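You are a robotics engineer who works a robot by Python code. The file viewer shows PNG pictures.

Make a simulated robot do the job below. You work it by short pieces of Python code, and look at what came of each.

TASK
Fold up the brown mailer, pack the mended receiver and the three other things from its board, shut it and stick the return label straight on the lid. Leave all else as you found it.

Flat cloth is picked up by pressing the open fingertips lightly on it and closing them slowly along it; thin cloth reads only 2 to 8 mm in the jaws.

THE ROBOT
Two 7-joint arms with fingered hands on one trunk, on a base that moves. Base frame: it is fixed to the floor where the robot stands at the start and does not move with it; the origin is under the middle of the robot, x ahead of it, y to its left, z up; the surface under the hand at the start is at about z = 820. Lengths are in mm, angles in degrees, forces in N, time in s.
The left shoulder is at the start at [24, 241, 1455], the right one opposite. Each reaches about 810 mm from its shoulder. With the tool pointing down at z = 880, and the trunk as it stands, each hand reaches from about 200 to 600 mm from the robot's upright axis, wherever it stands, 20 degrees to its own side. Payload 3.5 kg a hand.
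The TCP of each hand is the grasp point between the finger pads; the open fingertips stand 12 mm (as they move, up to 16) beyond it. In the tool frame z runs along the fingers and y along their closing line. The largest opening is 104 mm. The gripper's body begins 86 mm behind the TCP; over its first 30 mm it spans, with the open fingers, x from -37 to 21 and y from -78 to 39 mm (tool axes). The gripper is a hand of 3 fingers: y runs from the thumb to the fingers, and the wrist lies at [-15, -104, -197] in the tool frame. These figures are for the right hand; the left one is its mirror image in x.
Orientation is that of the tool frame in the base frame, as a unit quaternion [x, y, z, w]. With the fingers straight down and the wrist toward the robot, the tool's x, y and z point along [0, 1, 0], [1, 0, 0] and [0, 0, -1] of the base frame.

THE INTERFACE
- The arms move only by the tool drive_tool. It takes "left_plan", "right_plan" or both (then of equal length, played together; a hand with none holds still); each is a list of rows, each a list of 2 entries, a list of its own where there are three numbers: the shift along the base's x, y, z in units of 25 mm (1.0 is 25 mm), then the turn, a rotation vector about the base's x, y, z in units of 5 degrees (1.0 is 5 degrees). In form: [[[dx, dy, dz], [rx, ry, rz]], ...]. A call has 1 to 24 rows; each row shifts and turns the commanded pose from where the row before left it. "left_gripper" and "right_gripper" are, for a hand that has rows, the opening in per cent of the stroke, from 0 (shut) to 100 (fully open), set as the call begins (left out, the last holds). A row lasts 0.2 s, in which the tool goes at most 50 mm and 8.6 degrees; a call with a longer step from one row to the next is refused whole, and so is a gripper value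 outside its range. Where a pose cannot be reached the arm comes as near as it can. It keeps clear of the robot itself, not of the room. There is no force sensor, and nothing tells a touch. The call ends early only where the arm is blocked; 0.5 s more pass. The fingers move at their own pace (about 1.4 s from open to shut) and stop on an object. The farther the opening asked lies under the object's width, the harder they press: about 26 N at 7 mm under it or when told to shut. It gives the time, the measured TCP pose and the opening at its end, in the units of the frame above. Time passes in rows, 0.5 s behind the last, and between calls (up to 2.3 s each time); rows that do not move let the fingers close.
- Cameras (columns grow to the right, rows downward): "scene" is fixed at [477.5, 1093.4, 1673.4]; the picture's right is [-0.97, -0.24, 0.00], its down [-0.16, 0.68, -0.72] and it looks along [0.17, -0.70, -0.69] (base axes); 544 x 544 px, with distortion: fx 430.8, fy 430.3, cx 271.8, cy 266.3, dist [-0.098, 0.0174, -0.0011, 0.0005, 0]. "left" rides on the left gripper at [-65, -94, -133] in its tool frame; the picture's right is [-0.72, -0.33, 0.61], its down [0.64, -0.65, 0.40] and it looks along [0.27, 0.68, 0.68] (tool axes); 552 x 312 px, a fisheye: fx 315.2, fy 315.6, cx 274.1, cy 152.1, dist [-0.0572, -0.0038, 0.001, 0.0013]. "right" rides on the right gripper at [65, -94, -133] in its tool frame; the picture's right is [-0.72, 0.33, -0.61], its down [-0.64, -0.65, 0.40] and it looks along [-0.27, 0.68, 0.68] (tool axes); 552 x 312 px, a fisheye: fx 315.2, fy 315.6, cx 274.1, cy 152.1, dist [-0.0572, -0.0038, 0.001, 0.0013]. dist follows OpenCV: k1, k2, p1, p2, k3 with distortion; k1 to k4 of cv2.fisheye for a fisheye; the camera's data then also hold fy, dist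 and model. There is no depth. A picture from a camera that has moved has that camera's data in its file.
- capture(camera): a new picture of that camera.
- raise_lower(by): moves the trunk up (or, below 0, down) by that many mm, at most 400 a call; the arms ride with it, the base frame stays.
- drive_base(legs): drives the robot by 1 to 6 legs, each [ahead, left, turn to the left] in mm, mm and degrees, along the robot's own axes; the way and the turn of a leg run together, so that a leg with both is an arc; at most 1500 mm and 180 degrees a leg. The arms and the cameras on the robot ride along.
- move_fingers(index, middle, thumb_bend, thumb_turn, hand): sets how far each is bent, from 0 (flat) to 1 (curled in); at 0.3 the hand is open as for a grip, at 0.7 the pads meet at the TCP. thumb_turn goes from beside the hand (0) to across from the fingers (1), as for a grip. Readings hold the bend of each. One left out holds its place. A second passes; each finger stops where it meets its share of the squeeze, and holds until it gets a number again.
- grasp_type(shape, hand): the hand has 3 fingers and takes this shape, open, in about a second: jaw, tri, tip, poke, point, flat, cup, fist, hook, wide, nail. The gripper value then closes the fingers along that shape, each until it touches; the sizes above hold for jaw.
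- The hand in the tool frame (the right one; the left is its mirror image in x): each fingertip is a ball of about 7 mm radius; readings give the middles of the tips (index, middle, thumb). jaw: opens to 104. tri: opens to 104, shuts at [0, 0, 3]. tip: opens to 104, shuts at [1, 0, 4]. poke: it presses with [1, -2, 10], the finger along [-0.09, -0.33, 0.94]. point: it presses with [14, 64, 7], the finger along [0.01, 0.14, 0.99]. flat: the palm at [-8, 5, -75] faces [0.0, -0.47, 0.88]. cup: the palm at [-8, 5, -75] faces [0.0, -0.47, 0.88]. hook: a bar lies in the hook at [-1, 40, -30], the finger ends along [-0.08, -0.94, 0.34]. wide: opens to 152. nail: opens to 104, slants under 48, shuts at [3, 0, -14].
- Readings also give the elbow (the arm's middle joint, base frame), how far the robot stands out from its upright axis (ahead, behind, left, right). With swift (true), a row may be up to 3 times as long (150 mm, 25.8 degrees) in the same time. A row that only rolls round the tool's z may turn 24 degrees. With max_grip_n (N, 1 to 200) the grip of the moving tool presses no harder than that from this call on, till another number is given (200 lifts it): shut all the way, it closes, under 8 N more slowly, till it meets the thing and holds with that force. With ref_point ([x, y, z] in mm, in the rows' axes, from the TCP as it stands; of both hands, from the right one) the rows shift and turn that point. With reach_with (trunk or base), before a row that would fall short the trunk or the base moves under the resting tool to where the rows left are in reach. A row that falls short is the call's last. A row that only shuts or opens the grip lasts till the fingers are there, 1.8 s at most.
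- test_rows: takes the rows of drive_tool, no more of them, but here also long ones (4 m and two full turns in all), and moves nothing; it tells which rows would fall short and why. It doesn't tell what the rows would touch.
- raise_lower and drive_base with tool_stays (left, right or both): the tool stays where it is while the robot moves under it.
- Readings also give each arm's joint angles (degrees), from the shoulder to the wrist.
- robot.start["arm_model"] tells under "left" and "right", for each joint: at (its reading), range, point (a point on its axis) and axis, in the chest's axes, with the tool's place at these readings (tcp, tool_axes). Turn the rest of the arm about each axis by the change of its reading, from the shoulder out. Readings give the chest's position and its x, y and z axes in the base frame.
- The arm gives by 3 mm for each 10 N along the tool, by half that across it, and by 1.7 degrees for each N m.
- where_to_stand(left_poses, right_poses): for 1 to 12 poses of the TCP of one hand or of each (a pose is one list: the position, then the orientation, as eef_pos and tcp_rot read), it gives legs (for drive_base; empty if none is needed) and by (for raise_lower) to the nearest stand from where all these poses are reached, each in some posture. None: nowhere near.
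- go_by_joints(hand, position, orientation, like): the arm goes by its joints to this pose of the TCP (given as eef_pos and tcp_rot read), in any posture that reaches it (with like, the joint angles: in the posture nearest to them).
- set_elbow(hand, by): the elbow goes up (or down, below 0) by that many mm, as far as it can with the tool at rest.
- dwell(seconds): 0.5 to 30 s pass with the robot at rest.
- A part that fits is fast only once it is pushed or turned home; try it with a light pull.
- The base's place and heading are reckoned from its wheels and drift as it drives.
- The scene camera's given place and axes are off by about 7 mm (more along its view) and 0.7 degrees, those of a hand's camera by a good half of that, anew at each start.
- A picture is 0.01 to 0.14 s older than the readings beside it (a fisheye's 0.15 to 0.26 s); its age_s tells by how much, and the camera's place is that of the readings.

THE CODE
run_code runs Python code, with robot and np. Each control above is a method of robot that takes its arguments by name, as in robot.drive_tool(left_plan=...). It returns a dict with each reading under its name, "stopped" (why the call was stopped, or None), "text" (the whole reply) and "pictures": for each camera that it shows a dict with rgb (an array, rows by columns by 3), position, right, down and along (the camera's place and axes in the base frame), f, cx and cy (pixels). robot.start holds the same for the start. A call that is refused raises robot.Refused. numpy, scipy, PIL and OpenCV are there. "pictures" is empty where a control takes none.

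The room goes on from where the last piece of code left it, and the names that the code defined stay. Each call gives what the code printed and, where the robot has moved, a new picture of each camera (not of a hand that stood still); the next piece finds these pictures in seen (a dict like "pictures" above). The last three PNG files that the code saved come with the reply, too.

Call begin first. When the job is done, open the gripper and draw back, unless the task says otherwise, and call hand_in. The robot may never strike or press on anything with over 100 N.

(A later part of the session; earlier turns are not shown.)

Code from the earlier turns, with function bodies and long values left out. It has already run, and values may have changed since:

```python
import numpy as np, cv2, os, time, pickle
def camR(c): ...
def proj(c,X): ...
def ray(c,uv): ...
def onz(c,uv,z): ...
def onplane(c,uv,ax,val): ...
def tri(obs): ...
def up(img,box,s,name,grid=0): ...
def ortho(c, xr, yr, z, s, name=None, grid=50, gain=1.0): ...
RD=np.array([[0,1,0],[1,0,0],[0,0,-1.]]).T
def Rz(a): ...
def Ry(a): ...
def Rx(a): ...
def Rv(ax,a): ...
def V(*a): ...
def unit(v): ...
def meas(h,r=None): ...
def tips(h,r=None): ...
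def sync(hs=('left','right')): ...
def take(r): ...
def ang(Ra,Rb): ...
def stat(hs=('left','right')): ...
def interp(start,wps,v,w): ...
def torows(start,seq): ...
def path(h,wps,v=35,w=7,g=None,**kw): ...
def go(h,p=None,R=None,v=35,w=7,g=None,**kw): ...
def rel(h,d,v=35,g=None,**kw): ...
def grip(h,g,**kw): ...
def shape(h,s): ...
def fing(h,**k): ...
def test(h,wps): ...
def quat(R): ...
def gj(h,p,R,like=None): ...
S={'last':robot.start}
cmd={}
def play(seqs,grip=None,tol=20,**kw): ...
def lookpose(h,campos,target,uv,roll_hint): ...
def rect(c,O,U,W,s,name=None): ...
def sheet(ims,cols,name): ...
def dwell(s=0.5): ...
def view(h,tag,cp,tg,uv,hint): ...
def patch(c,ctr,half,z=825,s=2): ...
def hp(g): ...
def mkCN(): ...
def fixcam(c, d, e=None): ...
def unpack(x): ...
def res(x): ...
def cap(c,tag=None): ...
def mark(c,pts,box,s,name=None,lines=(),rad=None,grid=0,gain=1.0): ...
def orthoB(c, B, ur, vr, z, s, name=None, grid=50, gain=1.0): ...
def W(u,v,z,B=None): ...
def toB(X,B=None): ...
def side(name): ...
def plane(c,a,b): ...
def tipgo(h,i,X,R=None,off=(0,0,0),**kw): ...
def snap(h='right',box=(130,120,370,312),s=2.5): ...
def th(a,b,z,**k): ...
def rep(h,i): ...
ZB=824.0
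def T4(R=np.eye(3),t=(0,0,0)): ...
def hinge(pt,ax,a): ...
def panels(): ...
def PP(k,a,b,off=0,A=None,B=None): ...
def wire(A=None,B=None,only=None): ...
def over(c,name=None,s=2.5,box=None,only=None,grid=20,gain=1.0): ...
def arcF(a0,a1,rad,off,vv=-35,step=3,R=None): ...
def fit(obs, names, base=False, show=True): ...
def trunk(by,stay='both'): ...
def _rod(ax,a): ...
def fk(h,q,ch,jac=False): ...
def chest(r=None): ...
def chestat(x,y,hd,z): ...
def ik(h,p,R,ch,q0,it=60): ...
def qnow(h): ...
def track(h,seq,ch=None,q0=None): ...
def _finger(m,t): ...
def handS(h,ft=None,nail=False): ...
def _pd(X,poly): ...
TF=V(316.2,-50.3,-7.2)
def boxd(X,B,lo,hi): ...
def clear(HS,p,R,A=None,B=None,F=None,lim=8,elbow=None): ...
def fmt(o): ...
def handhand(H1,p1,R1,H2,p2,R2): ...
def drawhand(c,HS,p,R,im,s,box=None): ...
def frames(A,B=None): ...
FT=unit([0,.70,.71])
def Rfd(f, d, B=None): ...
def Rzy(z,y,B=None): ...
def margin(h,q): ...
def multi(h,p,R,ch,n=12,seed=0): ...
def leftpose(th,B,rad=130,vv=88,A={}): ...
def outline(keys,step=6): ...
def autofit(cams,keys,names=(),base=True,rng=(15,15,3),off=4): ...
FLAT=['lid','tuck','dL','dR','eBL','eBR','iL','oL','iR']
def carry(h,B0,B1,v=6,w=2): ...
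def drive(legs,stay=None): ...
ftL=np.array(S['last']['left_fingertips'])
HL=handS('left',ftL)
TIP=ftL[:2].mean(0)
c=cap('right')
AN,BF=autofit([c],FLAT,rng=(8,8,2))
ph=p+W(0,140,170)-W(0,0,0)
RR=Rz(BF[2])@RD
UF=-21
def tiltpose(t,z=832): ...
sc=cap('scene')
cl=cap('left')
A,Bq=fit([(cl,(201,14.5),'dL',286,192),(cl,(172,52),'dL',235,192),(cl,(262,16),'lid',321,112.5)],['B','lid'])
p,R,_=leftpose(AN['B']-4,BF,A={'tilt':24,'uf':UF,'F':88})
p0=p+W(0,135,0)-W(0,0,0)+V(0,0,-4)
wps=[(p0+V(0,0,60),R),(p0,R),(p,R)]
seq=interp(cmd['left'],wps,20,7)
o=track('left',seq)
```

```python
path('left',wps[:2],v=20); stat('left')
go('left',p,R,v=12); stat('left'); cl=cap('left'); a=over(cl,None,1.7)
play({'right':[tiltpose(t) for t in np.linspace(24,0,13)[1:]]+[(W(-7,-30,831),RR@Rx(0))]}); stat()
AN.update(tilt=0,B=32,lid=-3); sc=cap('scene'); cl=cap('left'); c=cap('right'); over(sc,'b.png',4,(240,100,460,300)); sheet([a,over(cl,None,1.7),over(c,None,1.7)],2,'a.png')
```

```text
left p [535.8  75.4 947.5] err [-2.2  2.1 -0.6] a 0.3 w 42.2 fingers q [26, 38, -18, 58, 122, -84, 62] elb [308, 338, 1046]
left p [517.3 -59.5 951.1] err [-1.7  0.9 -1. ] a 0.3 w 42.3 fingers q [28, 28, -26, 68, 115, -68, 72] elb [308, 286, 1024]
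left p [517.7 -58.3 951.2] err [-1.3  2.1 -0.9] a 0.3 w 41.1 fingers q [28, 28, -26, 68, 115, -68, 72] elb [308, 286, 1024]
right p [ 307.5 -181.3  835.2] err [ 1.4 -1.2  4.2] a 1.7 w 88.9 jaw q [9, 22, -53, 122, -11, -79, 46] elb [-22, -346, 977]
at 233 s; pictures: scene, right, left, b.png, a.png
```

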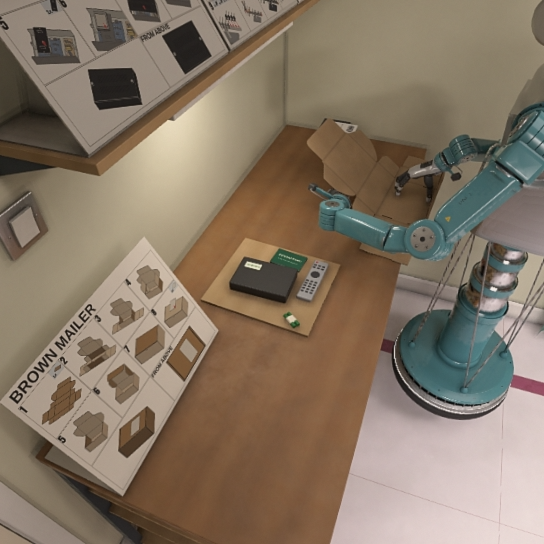

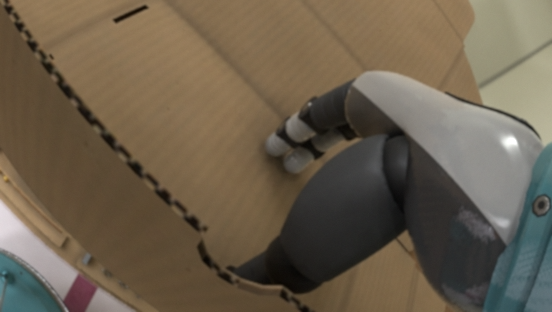

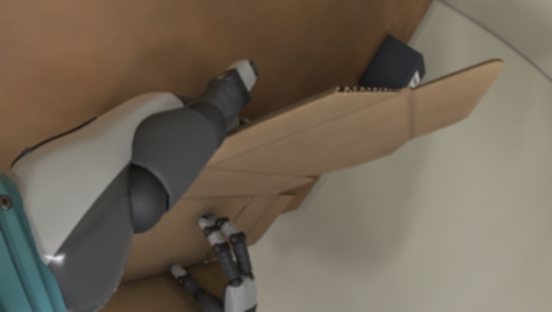

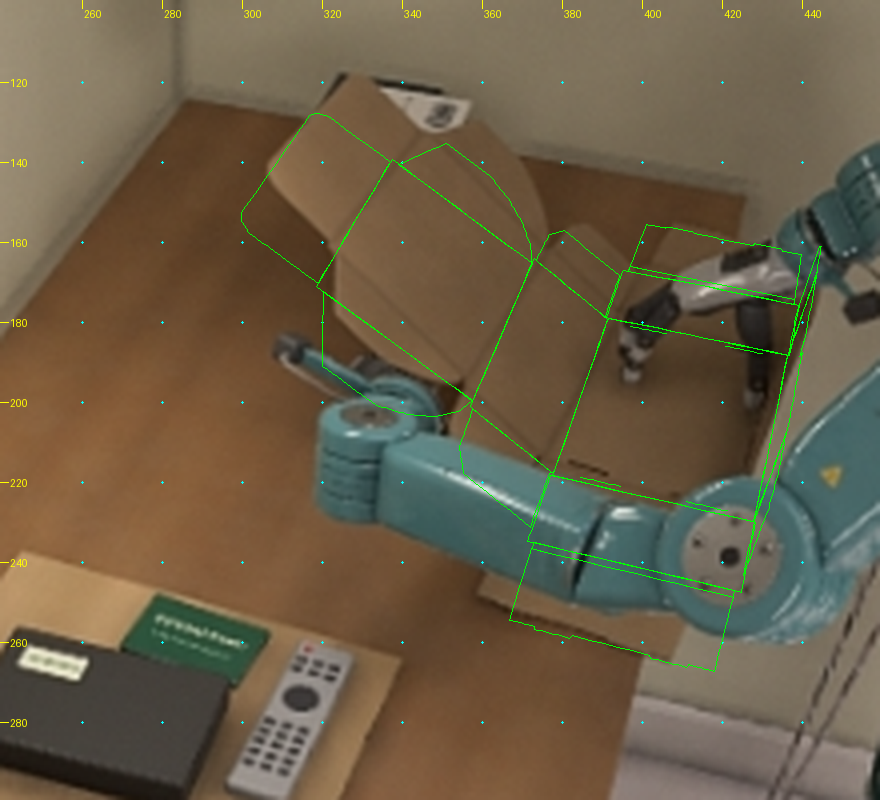

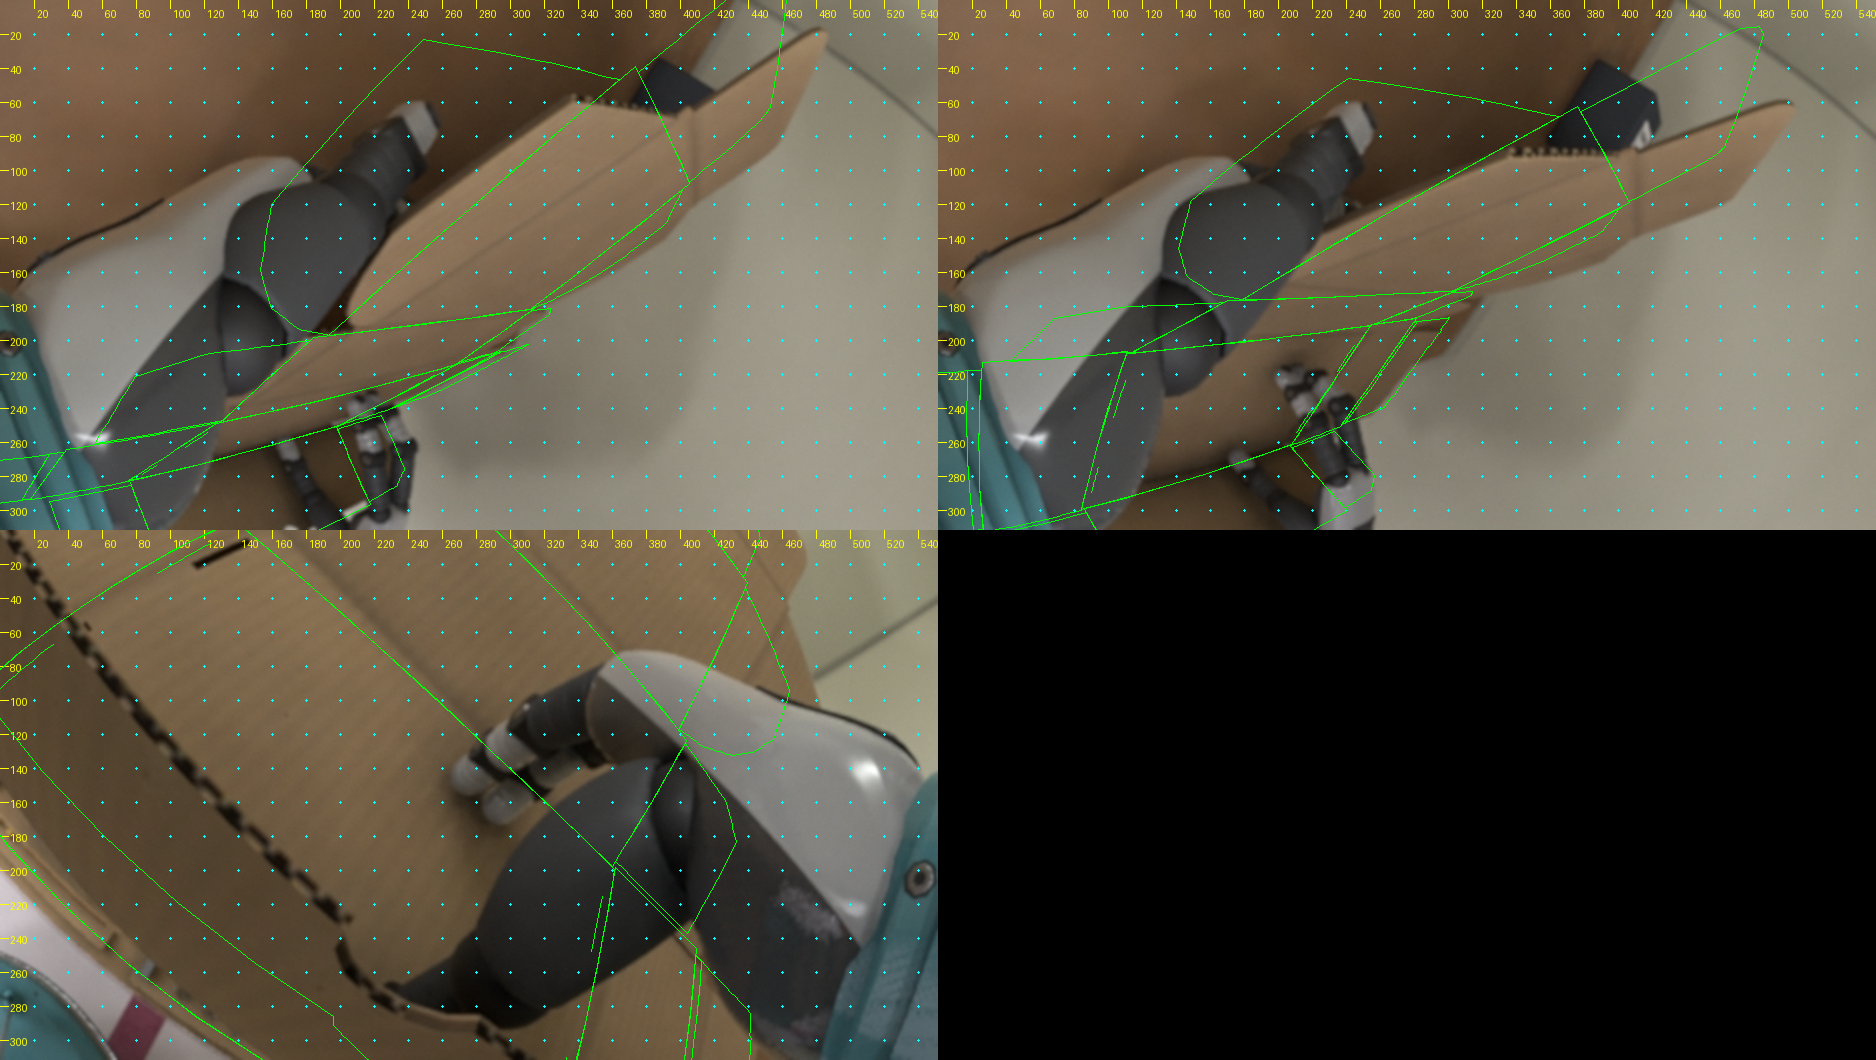

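```python
obs=[(c,(113,22),'base',26,117.5),(c,(145,7.5),'base',58,117.5),(c,(203,229),'F',-168,11),(c,(283,286),'F',-168,-11),(c,(165,10),'base',(79.5,0),(79.5,100)),(c,(265,105),'base',(79.5,0),(79.5,100)),(c,(12,14),'F',(-168,0),(-168,100)),
(sc,(381.5,214.5),'base',58,117.5),(sc,(391,217.3),'base',26,117.5),(cl,(412,89),'lid',321,112.5),(cl,(412,139),'lid',321,-112.5),(cl,(335,89),'dL',286,192),(sc,(358.5,246.5),'iL',74,304)]
A,Bq=fit(obs,['B','lid','F','dL','oL'],True); print(toB(tips('right'),Bq),toB(tips('left'),Bq))
```

```text
{'B': 37.0, 'lid': -2.7, 'F': 90.1, 'dL': 9.2, 'oL': 4.0} [ 322.1 -155.2  -13.1] res [1.5 0.6 2.1 4.2 6.1 2.5 2.1 2.  1.9 2.3 1.9 2.5 0.8]
[[ 42.6 -18.  832.5]
 [ 43.5 -35.5 832.7]
 [-59.7 -33.9 830.7]] [[191.9 112.9 885.9]
 [173.9 106.3 881.7]
 [224.8 158.2 891.8]]
at 233 s; pictures: none, as the robot has not moved
```

```python
AN,BF=A,Bq; AN['oL']=0
def swing(h,k,a0,a1,step=3,pose=None):
    p,R=pose or cmd[h]; A0=dict(AN);A0[k]=a0;T0=np.linalg.inv(frames(A0)[k])@T4(R,p);o=[]
    for a in np.linspace(a0,a1,max(2,int(np.ceil(abs(a1-a0)/step))+1))[1:]:
        A0[k]=a;T=frames(A0)[k]@T0;o.append((T[:3,3],T[:3,:3]))
    return o
seq=swing('left','B',37,95); o=track('left',seq); print([round(e) for _,e,_ in o],np.round(o[-1][0]),np.round(o[-1][2][3]))
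play({'left':swing('left','B',37,65,2.5)}); AN['B']=65; stat(); print(S['last']['left_fingertips'],S['last']['right_fingertips'])
sc=cap('scene'); cl=cap('left'); c=cap('right'); over(sc,'b.png',4,(260,80,480,290)); sheet([over(cl,None,1.7),over(c,None,1.7)],2,'a.png')
```

```text
[0, 0, 0, 0, 0, 0, 0, 0, 0, 0, 0, 0, 0, 0, 0, 0, 0, 0, 0, 0] [ -6.  23.  -4. 104. 106. -62.  20.] [155. 321. 984.]
left p [449.2 -42.  977.5] err [-0.9  2.3 -2.3] a 0.4 w 41.1 fingers q [12, 32, -18, 92, 112, -59, 52] elb [243, 334, 1008]
right p [ 307.1 -179.8  834.2] err [1.  0.3 3.2] a 1.7 w 85.2 jaw q [9, 22, -53, 122, -11, -80, 46] elb [-23, -350, 982]
[[-6.7, 73.6, -4.5], [11.7, 75.4, 2.0], [-40.0, 57.3, -46.8]] [[6.4, 51.5, 4.1], [-11.1, 50.9, 4.0], [0.1, -52.5, 1.1]]
at 236 s; pictures: scene, right, left, b.png, a.png
```

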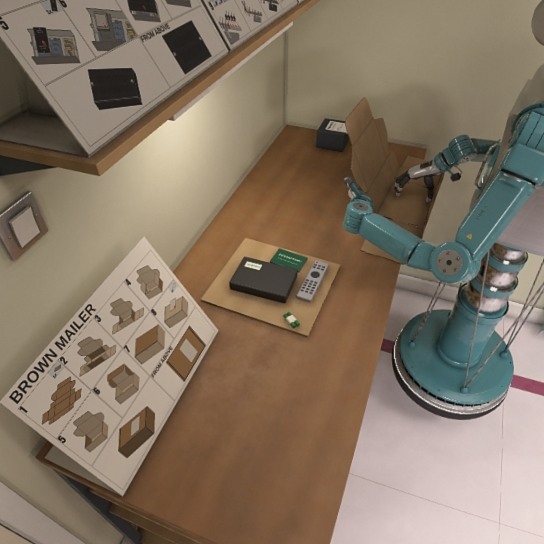

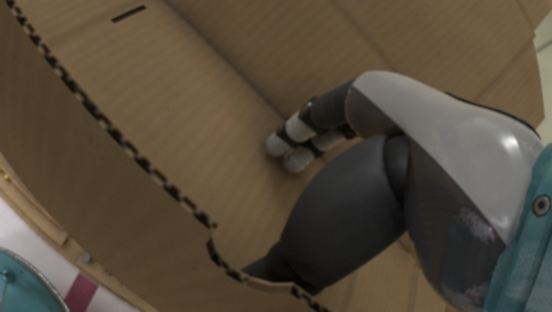

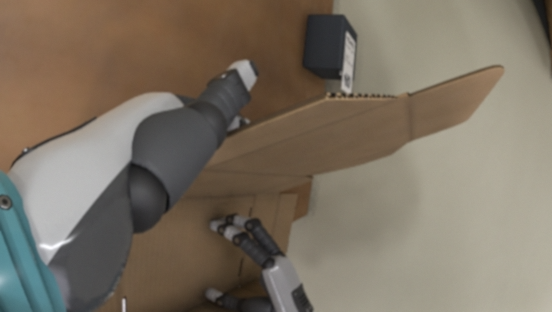

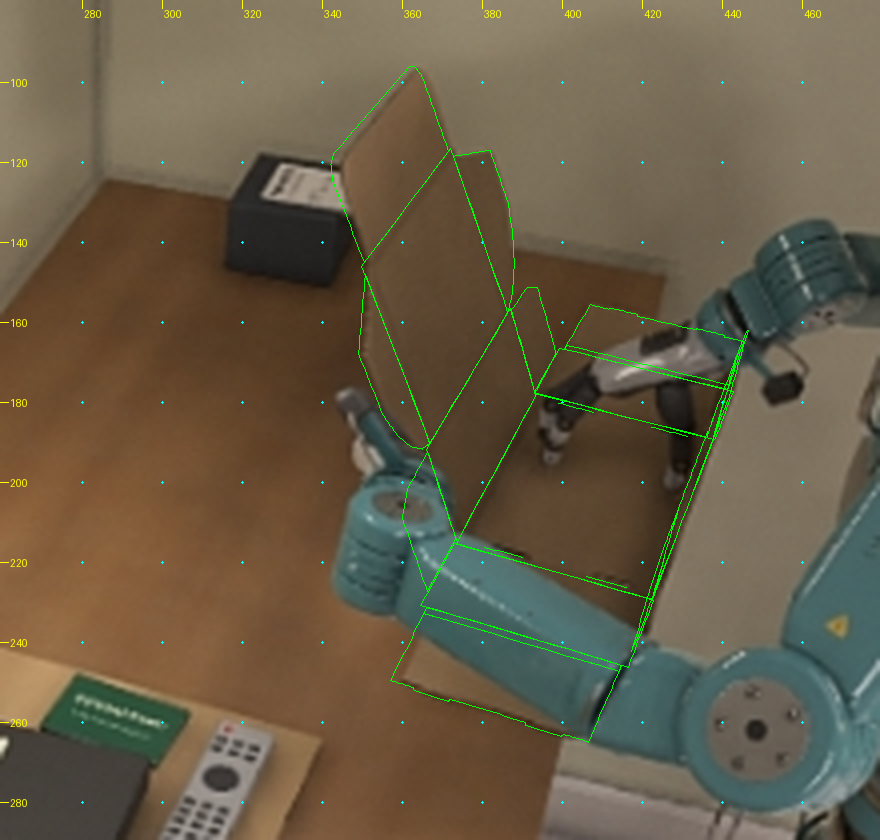

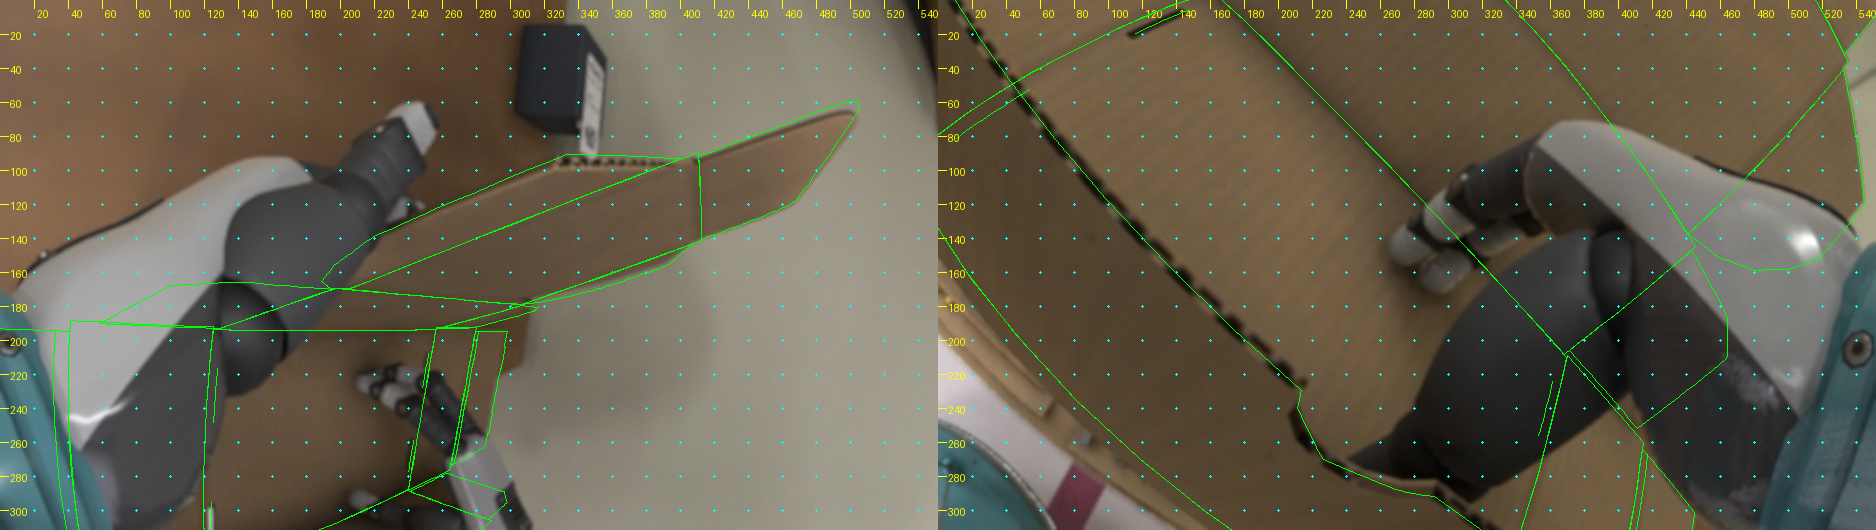

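```python
HR=handS('right'); A=dict(AN);A['B']=105; print(fmt(clear(HR,*meas('right'),A,lim=12)))
play({'left':swing('left','B',65,105,2.5)}); AN['B']=105; stat(); dwell(1); cl=cap('left'); a=over(cl,None,1.7); sc=cap('scene'); over(sc,'c.png',3,(300,70,520,290))
play({'left':swing('left','B',105,50,4)}); AN['B']=65; dwell(1)
sc=cap('scene'); cl=cap('left'); c=cap('right'); over(sc,'b.png',4,(260,80,480,290)); sheet([a,over(cl,None,1.7),over(c,None,1.7)],2,'a.png')
```

```text
ix3/base:0 th3/base:1 md3/base:1 ix3/table:3 md3/table:3 th2/F:8 md1/B:9 md2/B:9 th3/F:9
left p [347.  -19.7 956.6] err [-1.   0.9  0.4] a 0.3 w 41.4 fingers q [-10, 25, -6, 104, 112, -59, 4] elb [138, 337, 991]
right p [ 305.8 -179.3  835.7] err [-0.3  0.8  4.7] a 1.0 w 88.5 jaw q [9, 22, -53, 122, -10, -80, 46] elb [-22, -346, 976]
at 246 s; pictures: scene, left, c.png, b.png, a.png
```

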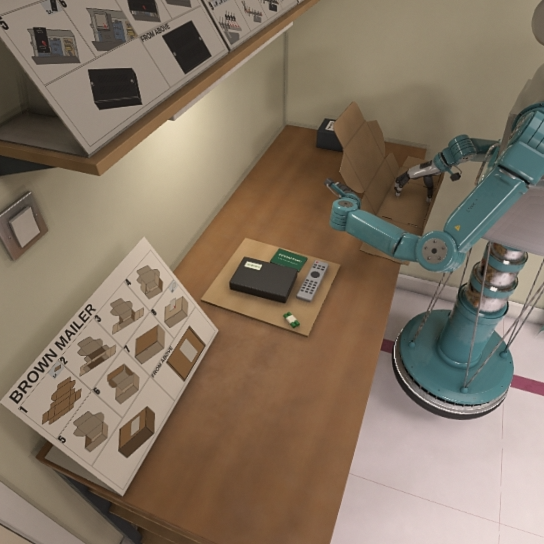

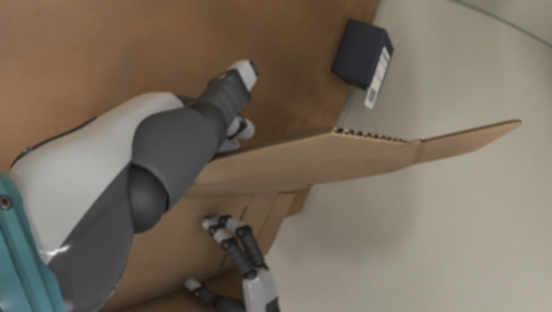

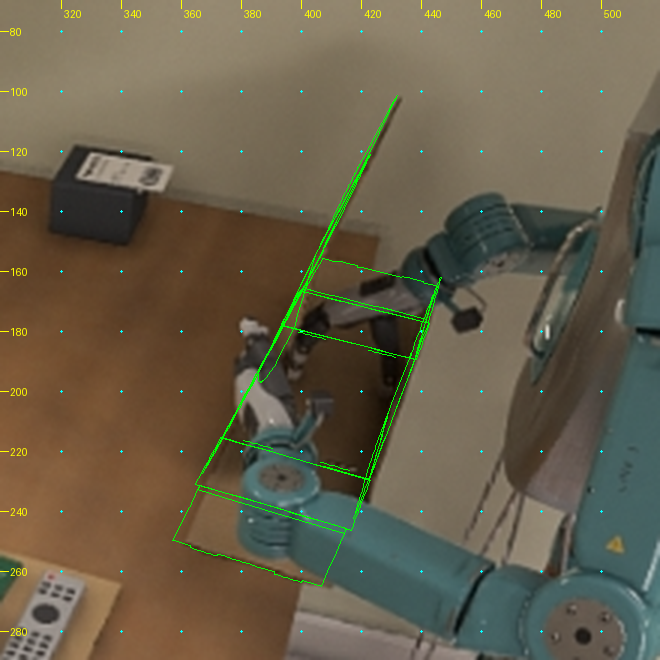

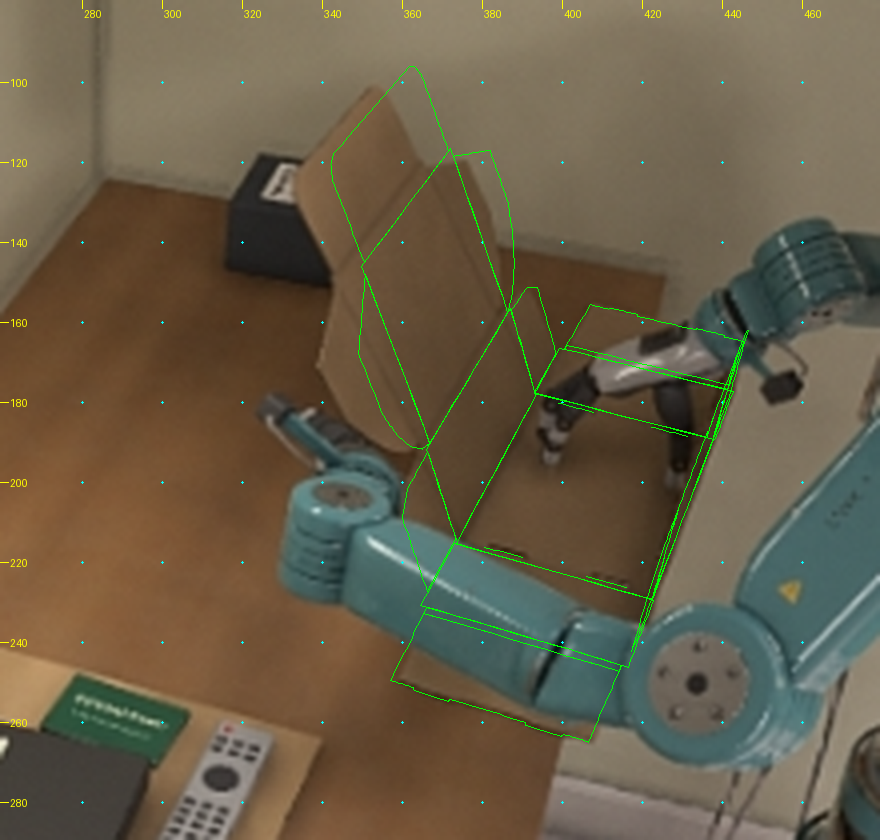

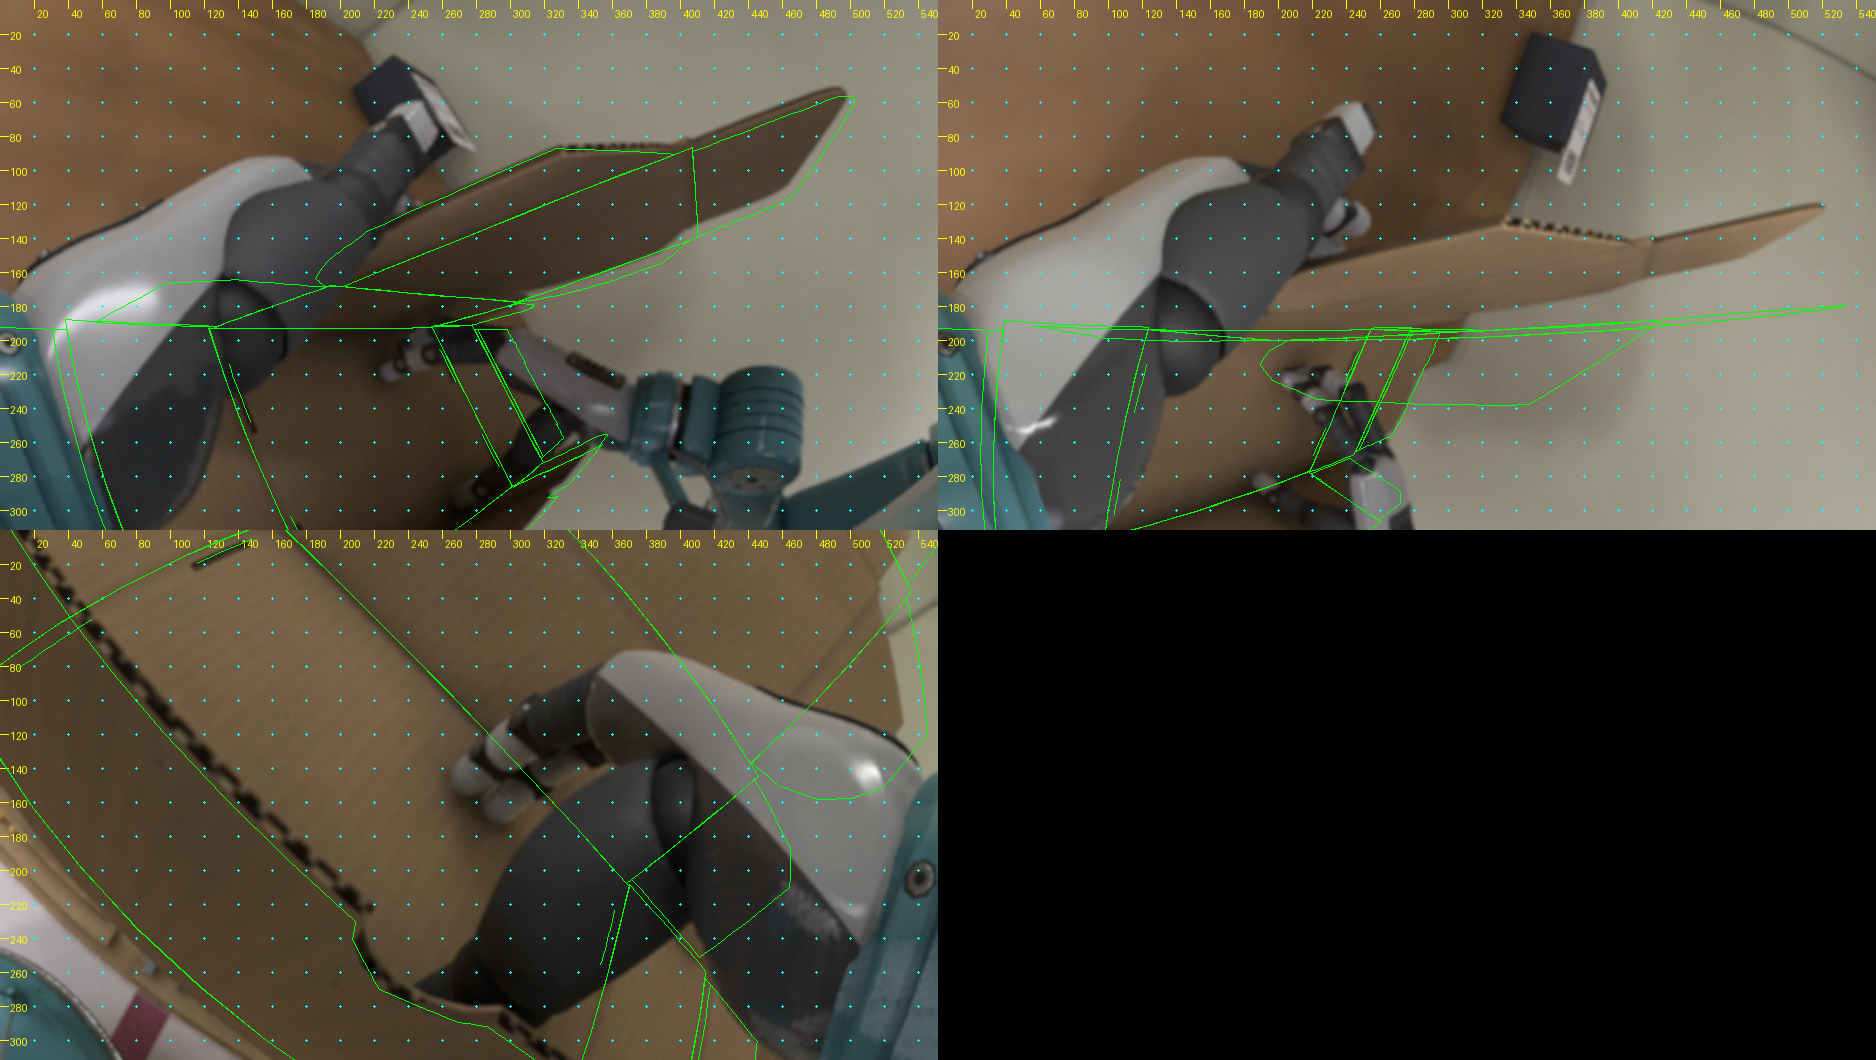

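```python
AN.update(B=58,lid=-3,dL=0,F=90)
dv=W(0,1,0)-W(0,0,0); du=W(1,0,0)-W(0,0,0)
path('left',[(cmd['left'][0]+dv*130+V(0,0,5),None),(cmd['left'][0]+dv*140+V(0,0,90)-du*40,None)],v=20)
path('right',[(cmd['right'][0]+V(0,0,15)+du*8,None),(cmd['right'][0]+V(0,0,135)+du*5,None)],v=12)
drive([[-70,0,5]]); stat()
go('right',W(-55,-25,985),Rz(BF[2])@RD,g=50); dwell()
c=cap('right'); sc=cap('scene'); over(c,'a.png',2.5); over(sc,'b.png',4,(260,80,480,290))
```

```text
base [-57.1, 17.2, -14.9] None []
left p [ 404.   153.3 1058.2] err [0. 0. 0.] a 0.0 w 41.2 fingers q [6, 52, -4, 95, 130, -71, 67] elb [148, 461, 1080]
right p [ 256.8 -135.2  964.1] err [0. 0. 0.] a 0.0 w 89.5 jaw q [21, 15, -48, 139, -1, -109, 39] elb [8, -310, 982]
at 255 s; pictures: scene, right, left, a.png, b.png
```

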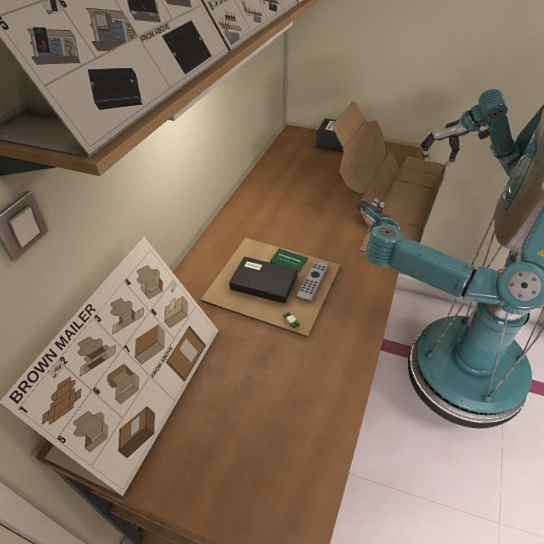

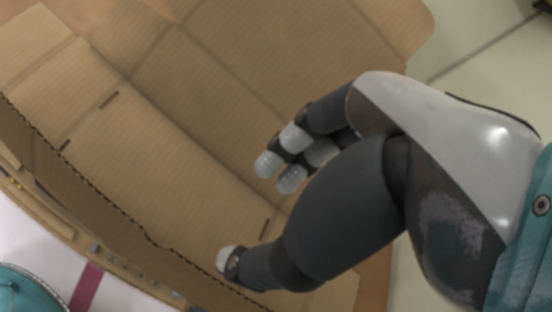

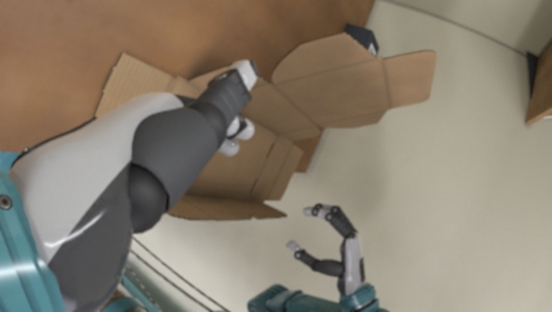

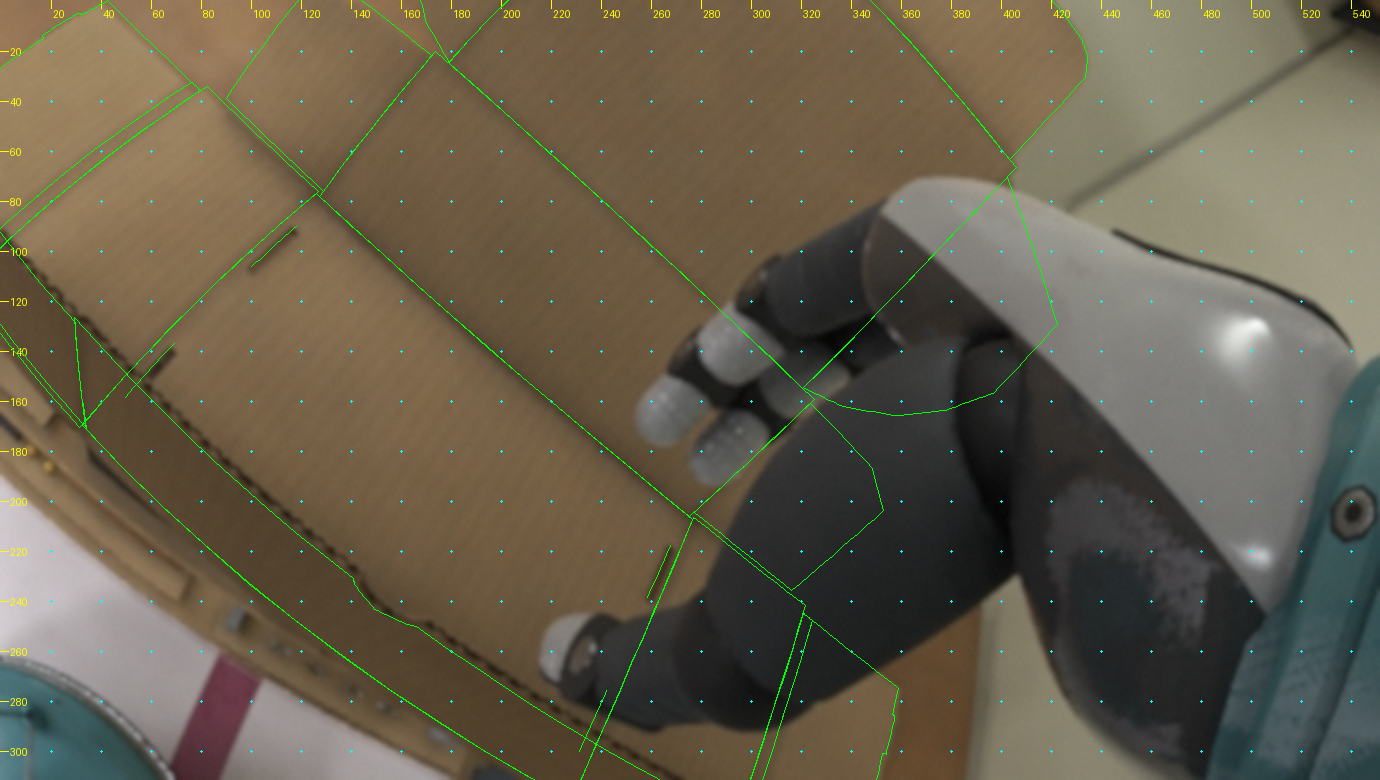

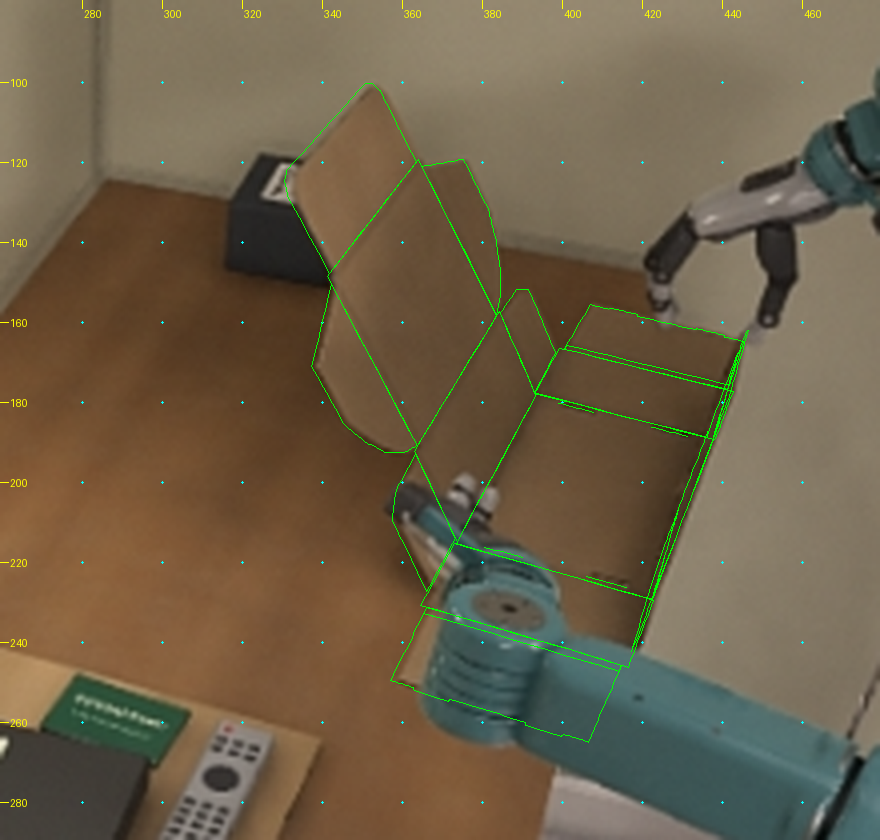

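```python
AN['F']=91
pw=PP('F',-79.5-42,0,-1); RR=Rz(BF[2])@RD
go('right',pw+V(0,0,90),RR); go('right',pw,v=15); grip('right',0,max_grip_n=25)
go('left',cmd['left'][0]+V(-40,120,60))
BG=V(*W(110,-65,0,TF)[:2],-9.0); print(BF,BG)
KEY=['lid','tuck','dL','dR','iL','oL','iR','oR','eBL']
B0=BF.copy(); pl=toB(cmd['right'][0])
for s in (0.5,1.0):
    Bs=B0+(BG-B0)*s; go('right',W(*pl,Bs),Rz(BG[2]+6)@RD,v=6); BF=V(Bs[0],Bs[1],BF[2])
    sc=cap('scene'); cl=cap('left'); AN,BF=autofit([sc,cl],KEY,rng=(15,20,6))
over(sc,'b.png',4,(260,80,480,290)); over(cl,'a.png',2); stat('right')
```

```text
[ 322.1 -155.2  -13.1] [ 417.2 -128.6   -9. ]
auto {} [ 365.7 -136.6   -6.8] score 11.41 of 269
auto {} [ 409.6 -125.2   -5.1] score 11.84 of 269
right p [ 336.4 -115.   866.5] err [-2.   1.1  0.5] a 0.3 w 0.0 jaw q [22, 11, -49, 110, -3, -84, 39] elb [18, -292, 984]
at 266 s; pictures: scene, right, left, b.png, a.png
```

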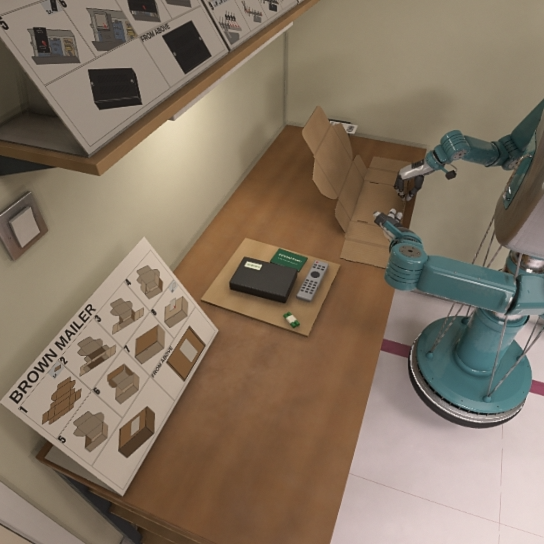

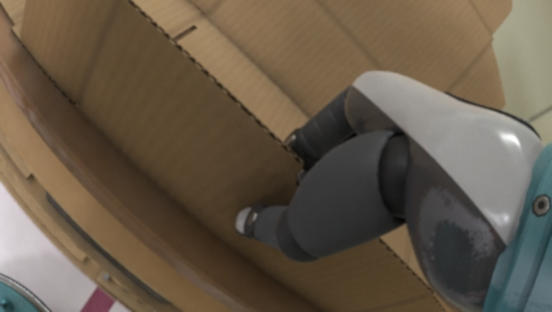

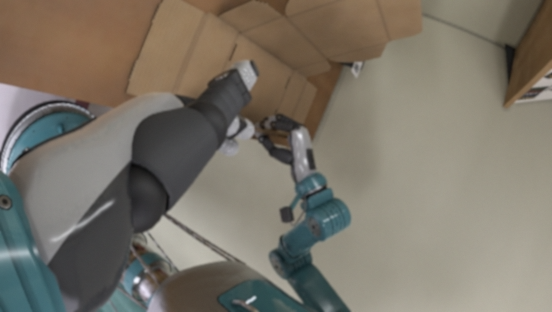

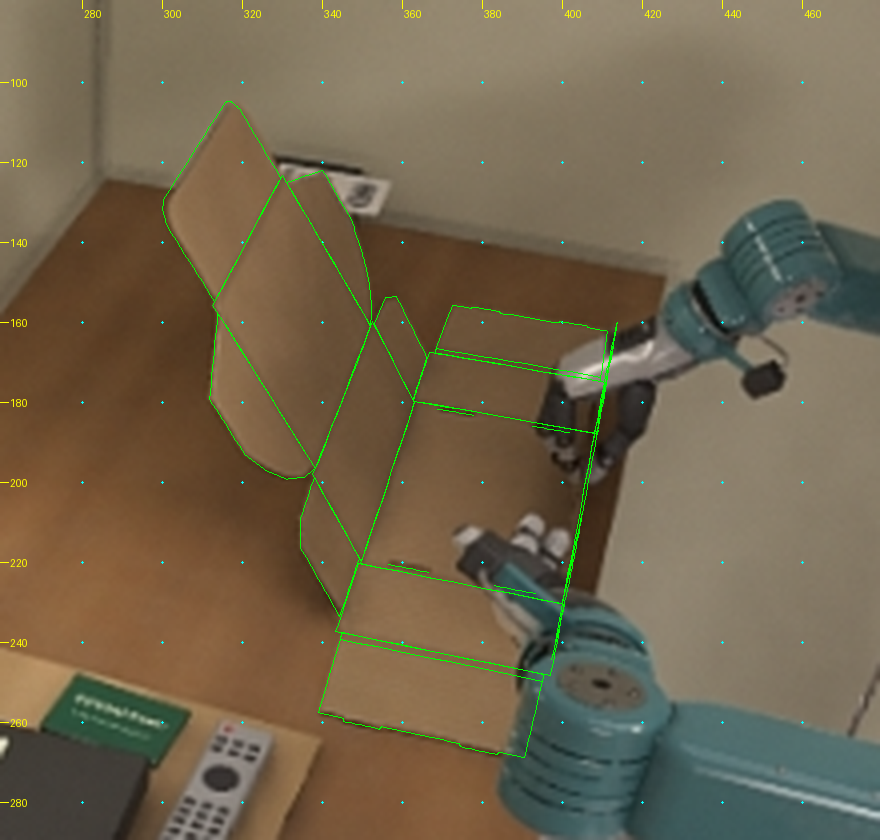

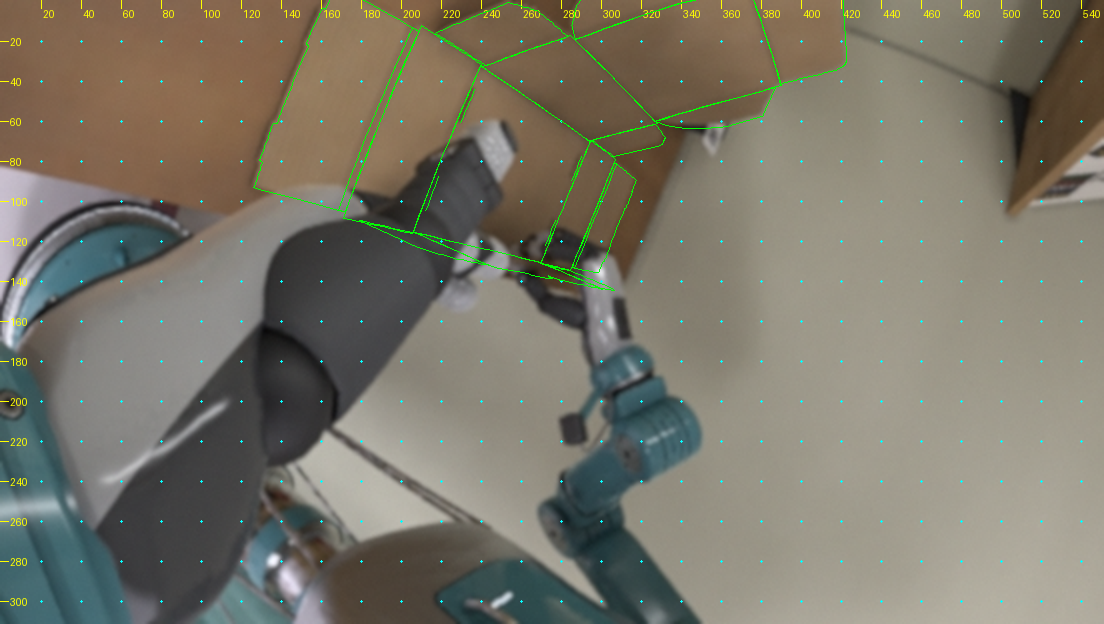

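```python
grip('right',40,max_grip_n=200); rel('right',[0,0,110],v=20); go('right',W(-40,-200,1000),Rz(BF[2])@RD,g=90)
drive([[55,-5,0]]); dwell(); c=cap('right'); AN,BF=autofit([c],['oR','iR','eBR','dR','eBL','oL'],rng=(6,6,2)); over(c,'a.png',2)
HR=handS('right'); ftR=np.array(S['last']['right_fingertips']); print(ftR)
Fs=[frames(dict(AN,B=t,lid=l)) for t,l in((100,0),(120,0),(135,0),(143,5),(143,-5))]
for vv in(-225,-245,-265):
  for yaw in(0,25):
    for roll in(0,20,35):
        R=Rz(BF[2])@Rx(roll)@Rz(yaw)@RD if yaw==0 else Rz(BF[2]+yaw)@Rx(roll)@RD
        p=W(0,vv,832)-R@V(0,0,4); q,e,P=ik('right',p,R,chest(),qnow('right'))
        o={}
        for F in Fs:
            for k,d in clear(HR,p,R,F=F,lim=15,elbow=P[3]).items():
                if k[1] not in('table','oR','iR','sR'): o[k]=min(o.get(k,99),d)
        print(vv,yaw,roll,round(e),round(margin('right',q)),'elbow b',round(toB(P[3],TF)[1]),fmt(o))
```

```text
base [-5.2, -2.4, -15.3] None []
auto {} [ 413.9 -122.5   -5.7] score 4.58 of 139
[[  6.4  54.    4.2]
 [-11.5  54.2   4.2]
 [  0.1 -55.4   3. ]]
-225 0 0 0 38 elbow b -413 cam/dR:-9 palm/dR:7 th1/dR:8 ix1/eBR:11 wrist/dR:11 ix2/eBR:12 ix3/eBR:14
-225 0 20 0 46 elbow b -424 
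-225 0 35 0 56 elbow b -423 
-225 25 0 0 45 elbow b -438 ix2/eBR:-9 ix3/eBR:-9 ix1/eBR:-8 md2/eBR:6 md3/eBR:6 md1/eBR:6
-225 25 20 0 57 elbow b -431 ix3/eBR:-5 ix2/eBR:-4 ix1/eBR:2 md3/eBR:10 md2/eBR:10
-225 25 35 0 48 elbow b -415 ix3/eBR:-2 ix2/eBR:-1 md3/eBR:11 ix1/eBR:12 md2/eBR:12
-245 0 0 0 39 elbow b -422 cam/dR:-2
-245 0 20 0 48 elbow b -431 
-245 0 35 0 59 elbow b -428 
-245 25 0 0 46 elbow b -445 ix1/eBR:9 ix2/eBR:9 ix3/eBR:10 arm/rwall:10
-245 25 20 0 56 elbow b -436 ix3/eBR:15
-245 25 35 0 46 elbow b -419 wrist/rwall:1 arm/rwall:1
-265 0 0 0 41 elbow b -430 cam/dR:5
-265 0 20 0 50 elbow b -438 
-265 0 35 0 62 elbow b -433 wrist/rwall:11 arm/rwall:11
-265 25 0 0 48 elbow b -451 arm/rwall:4
-265 25 20 0 55 elbow b -441 arm/rwall:14
-265 25 35 0 44 elbow b -422 wrist/rwall:-19 arm/rwall:-19
at 272 s; pictures: scene, right, left, a.png
```

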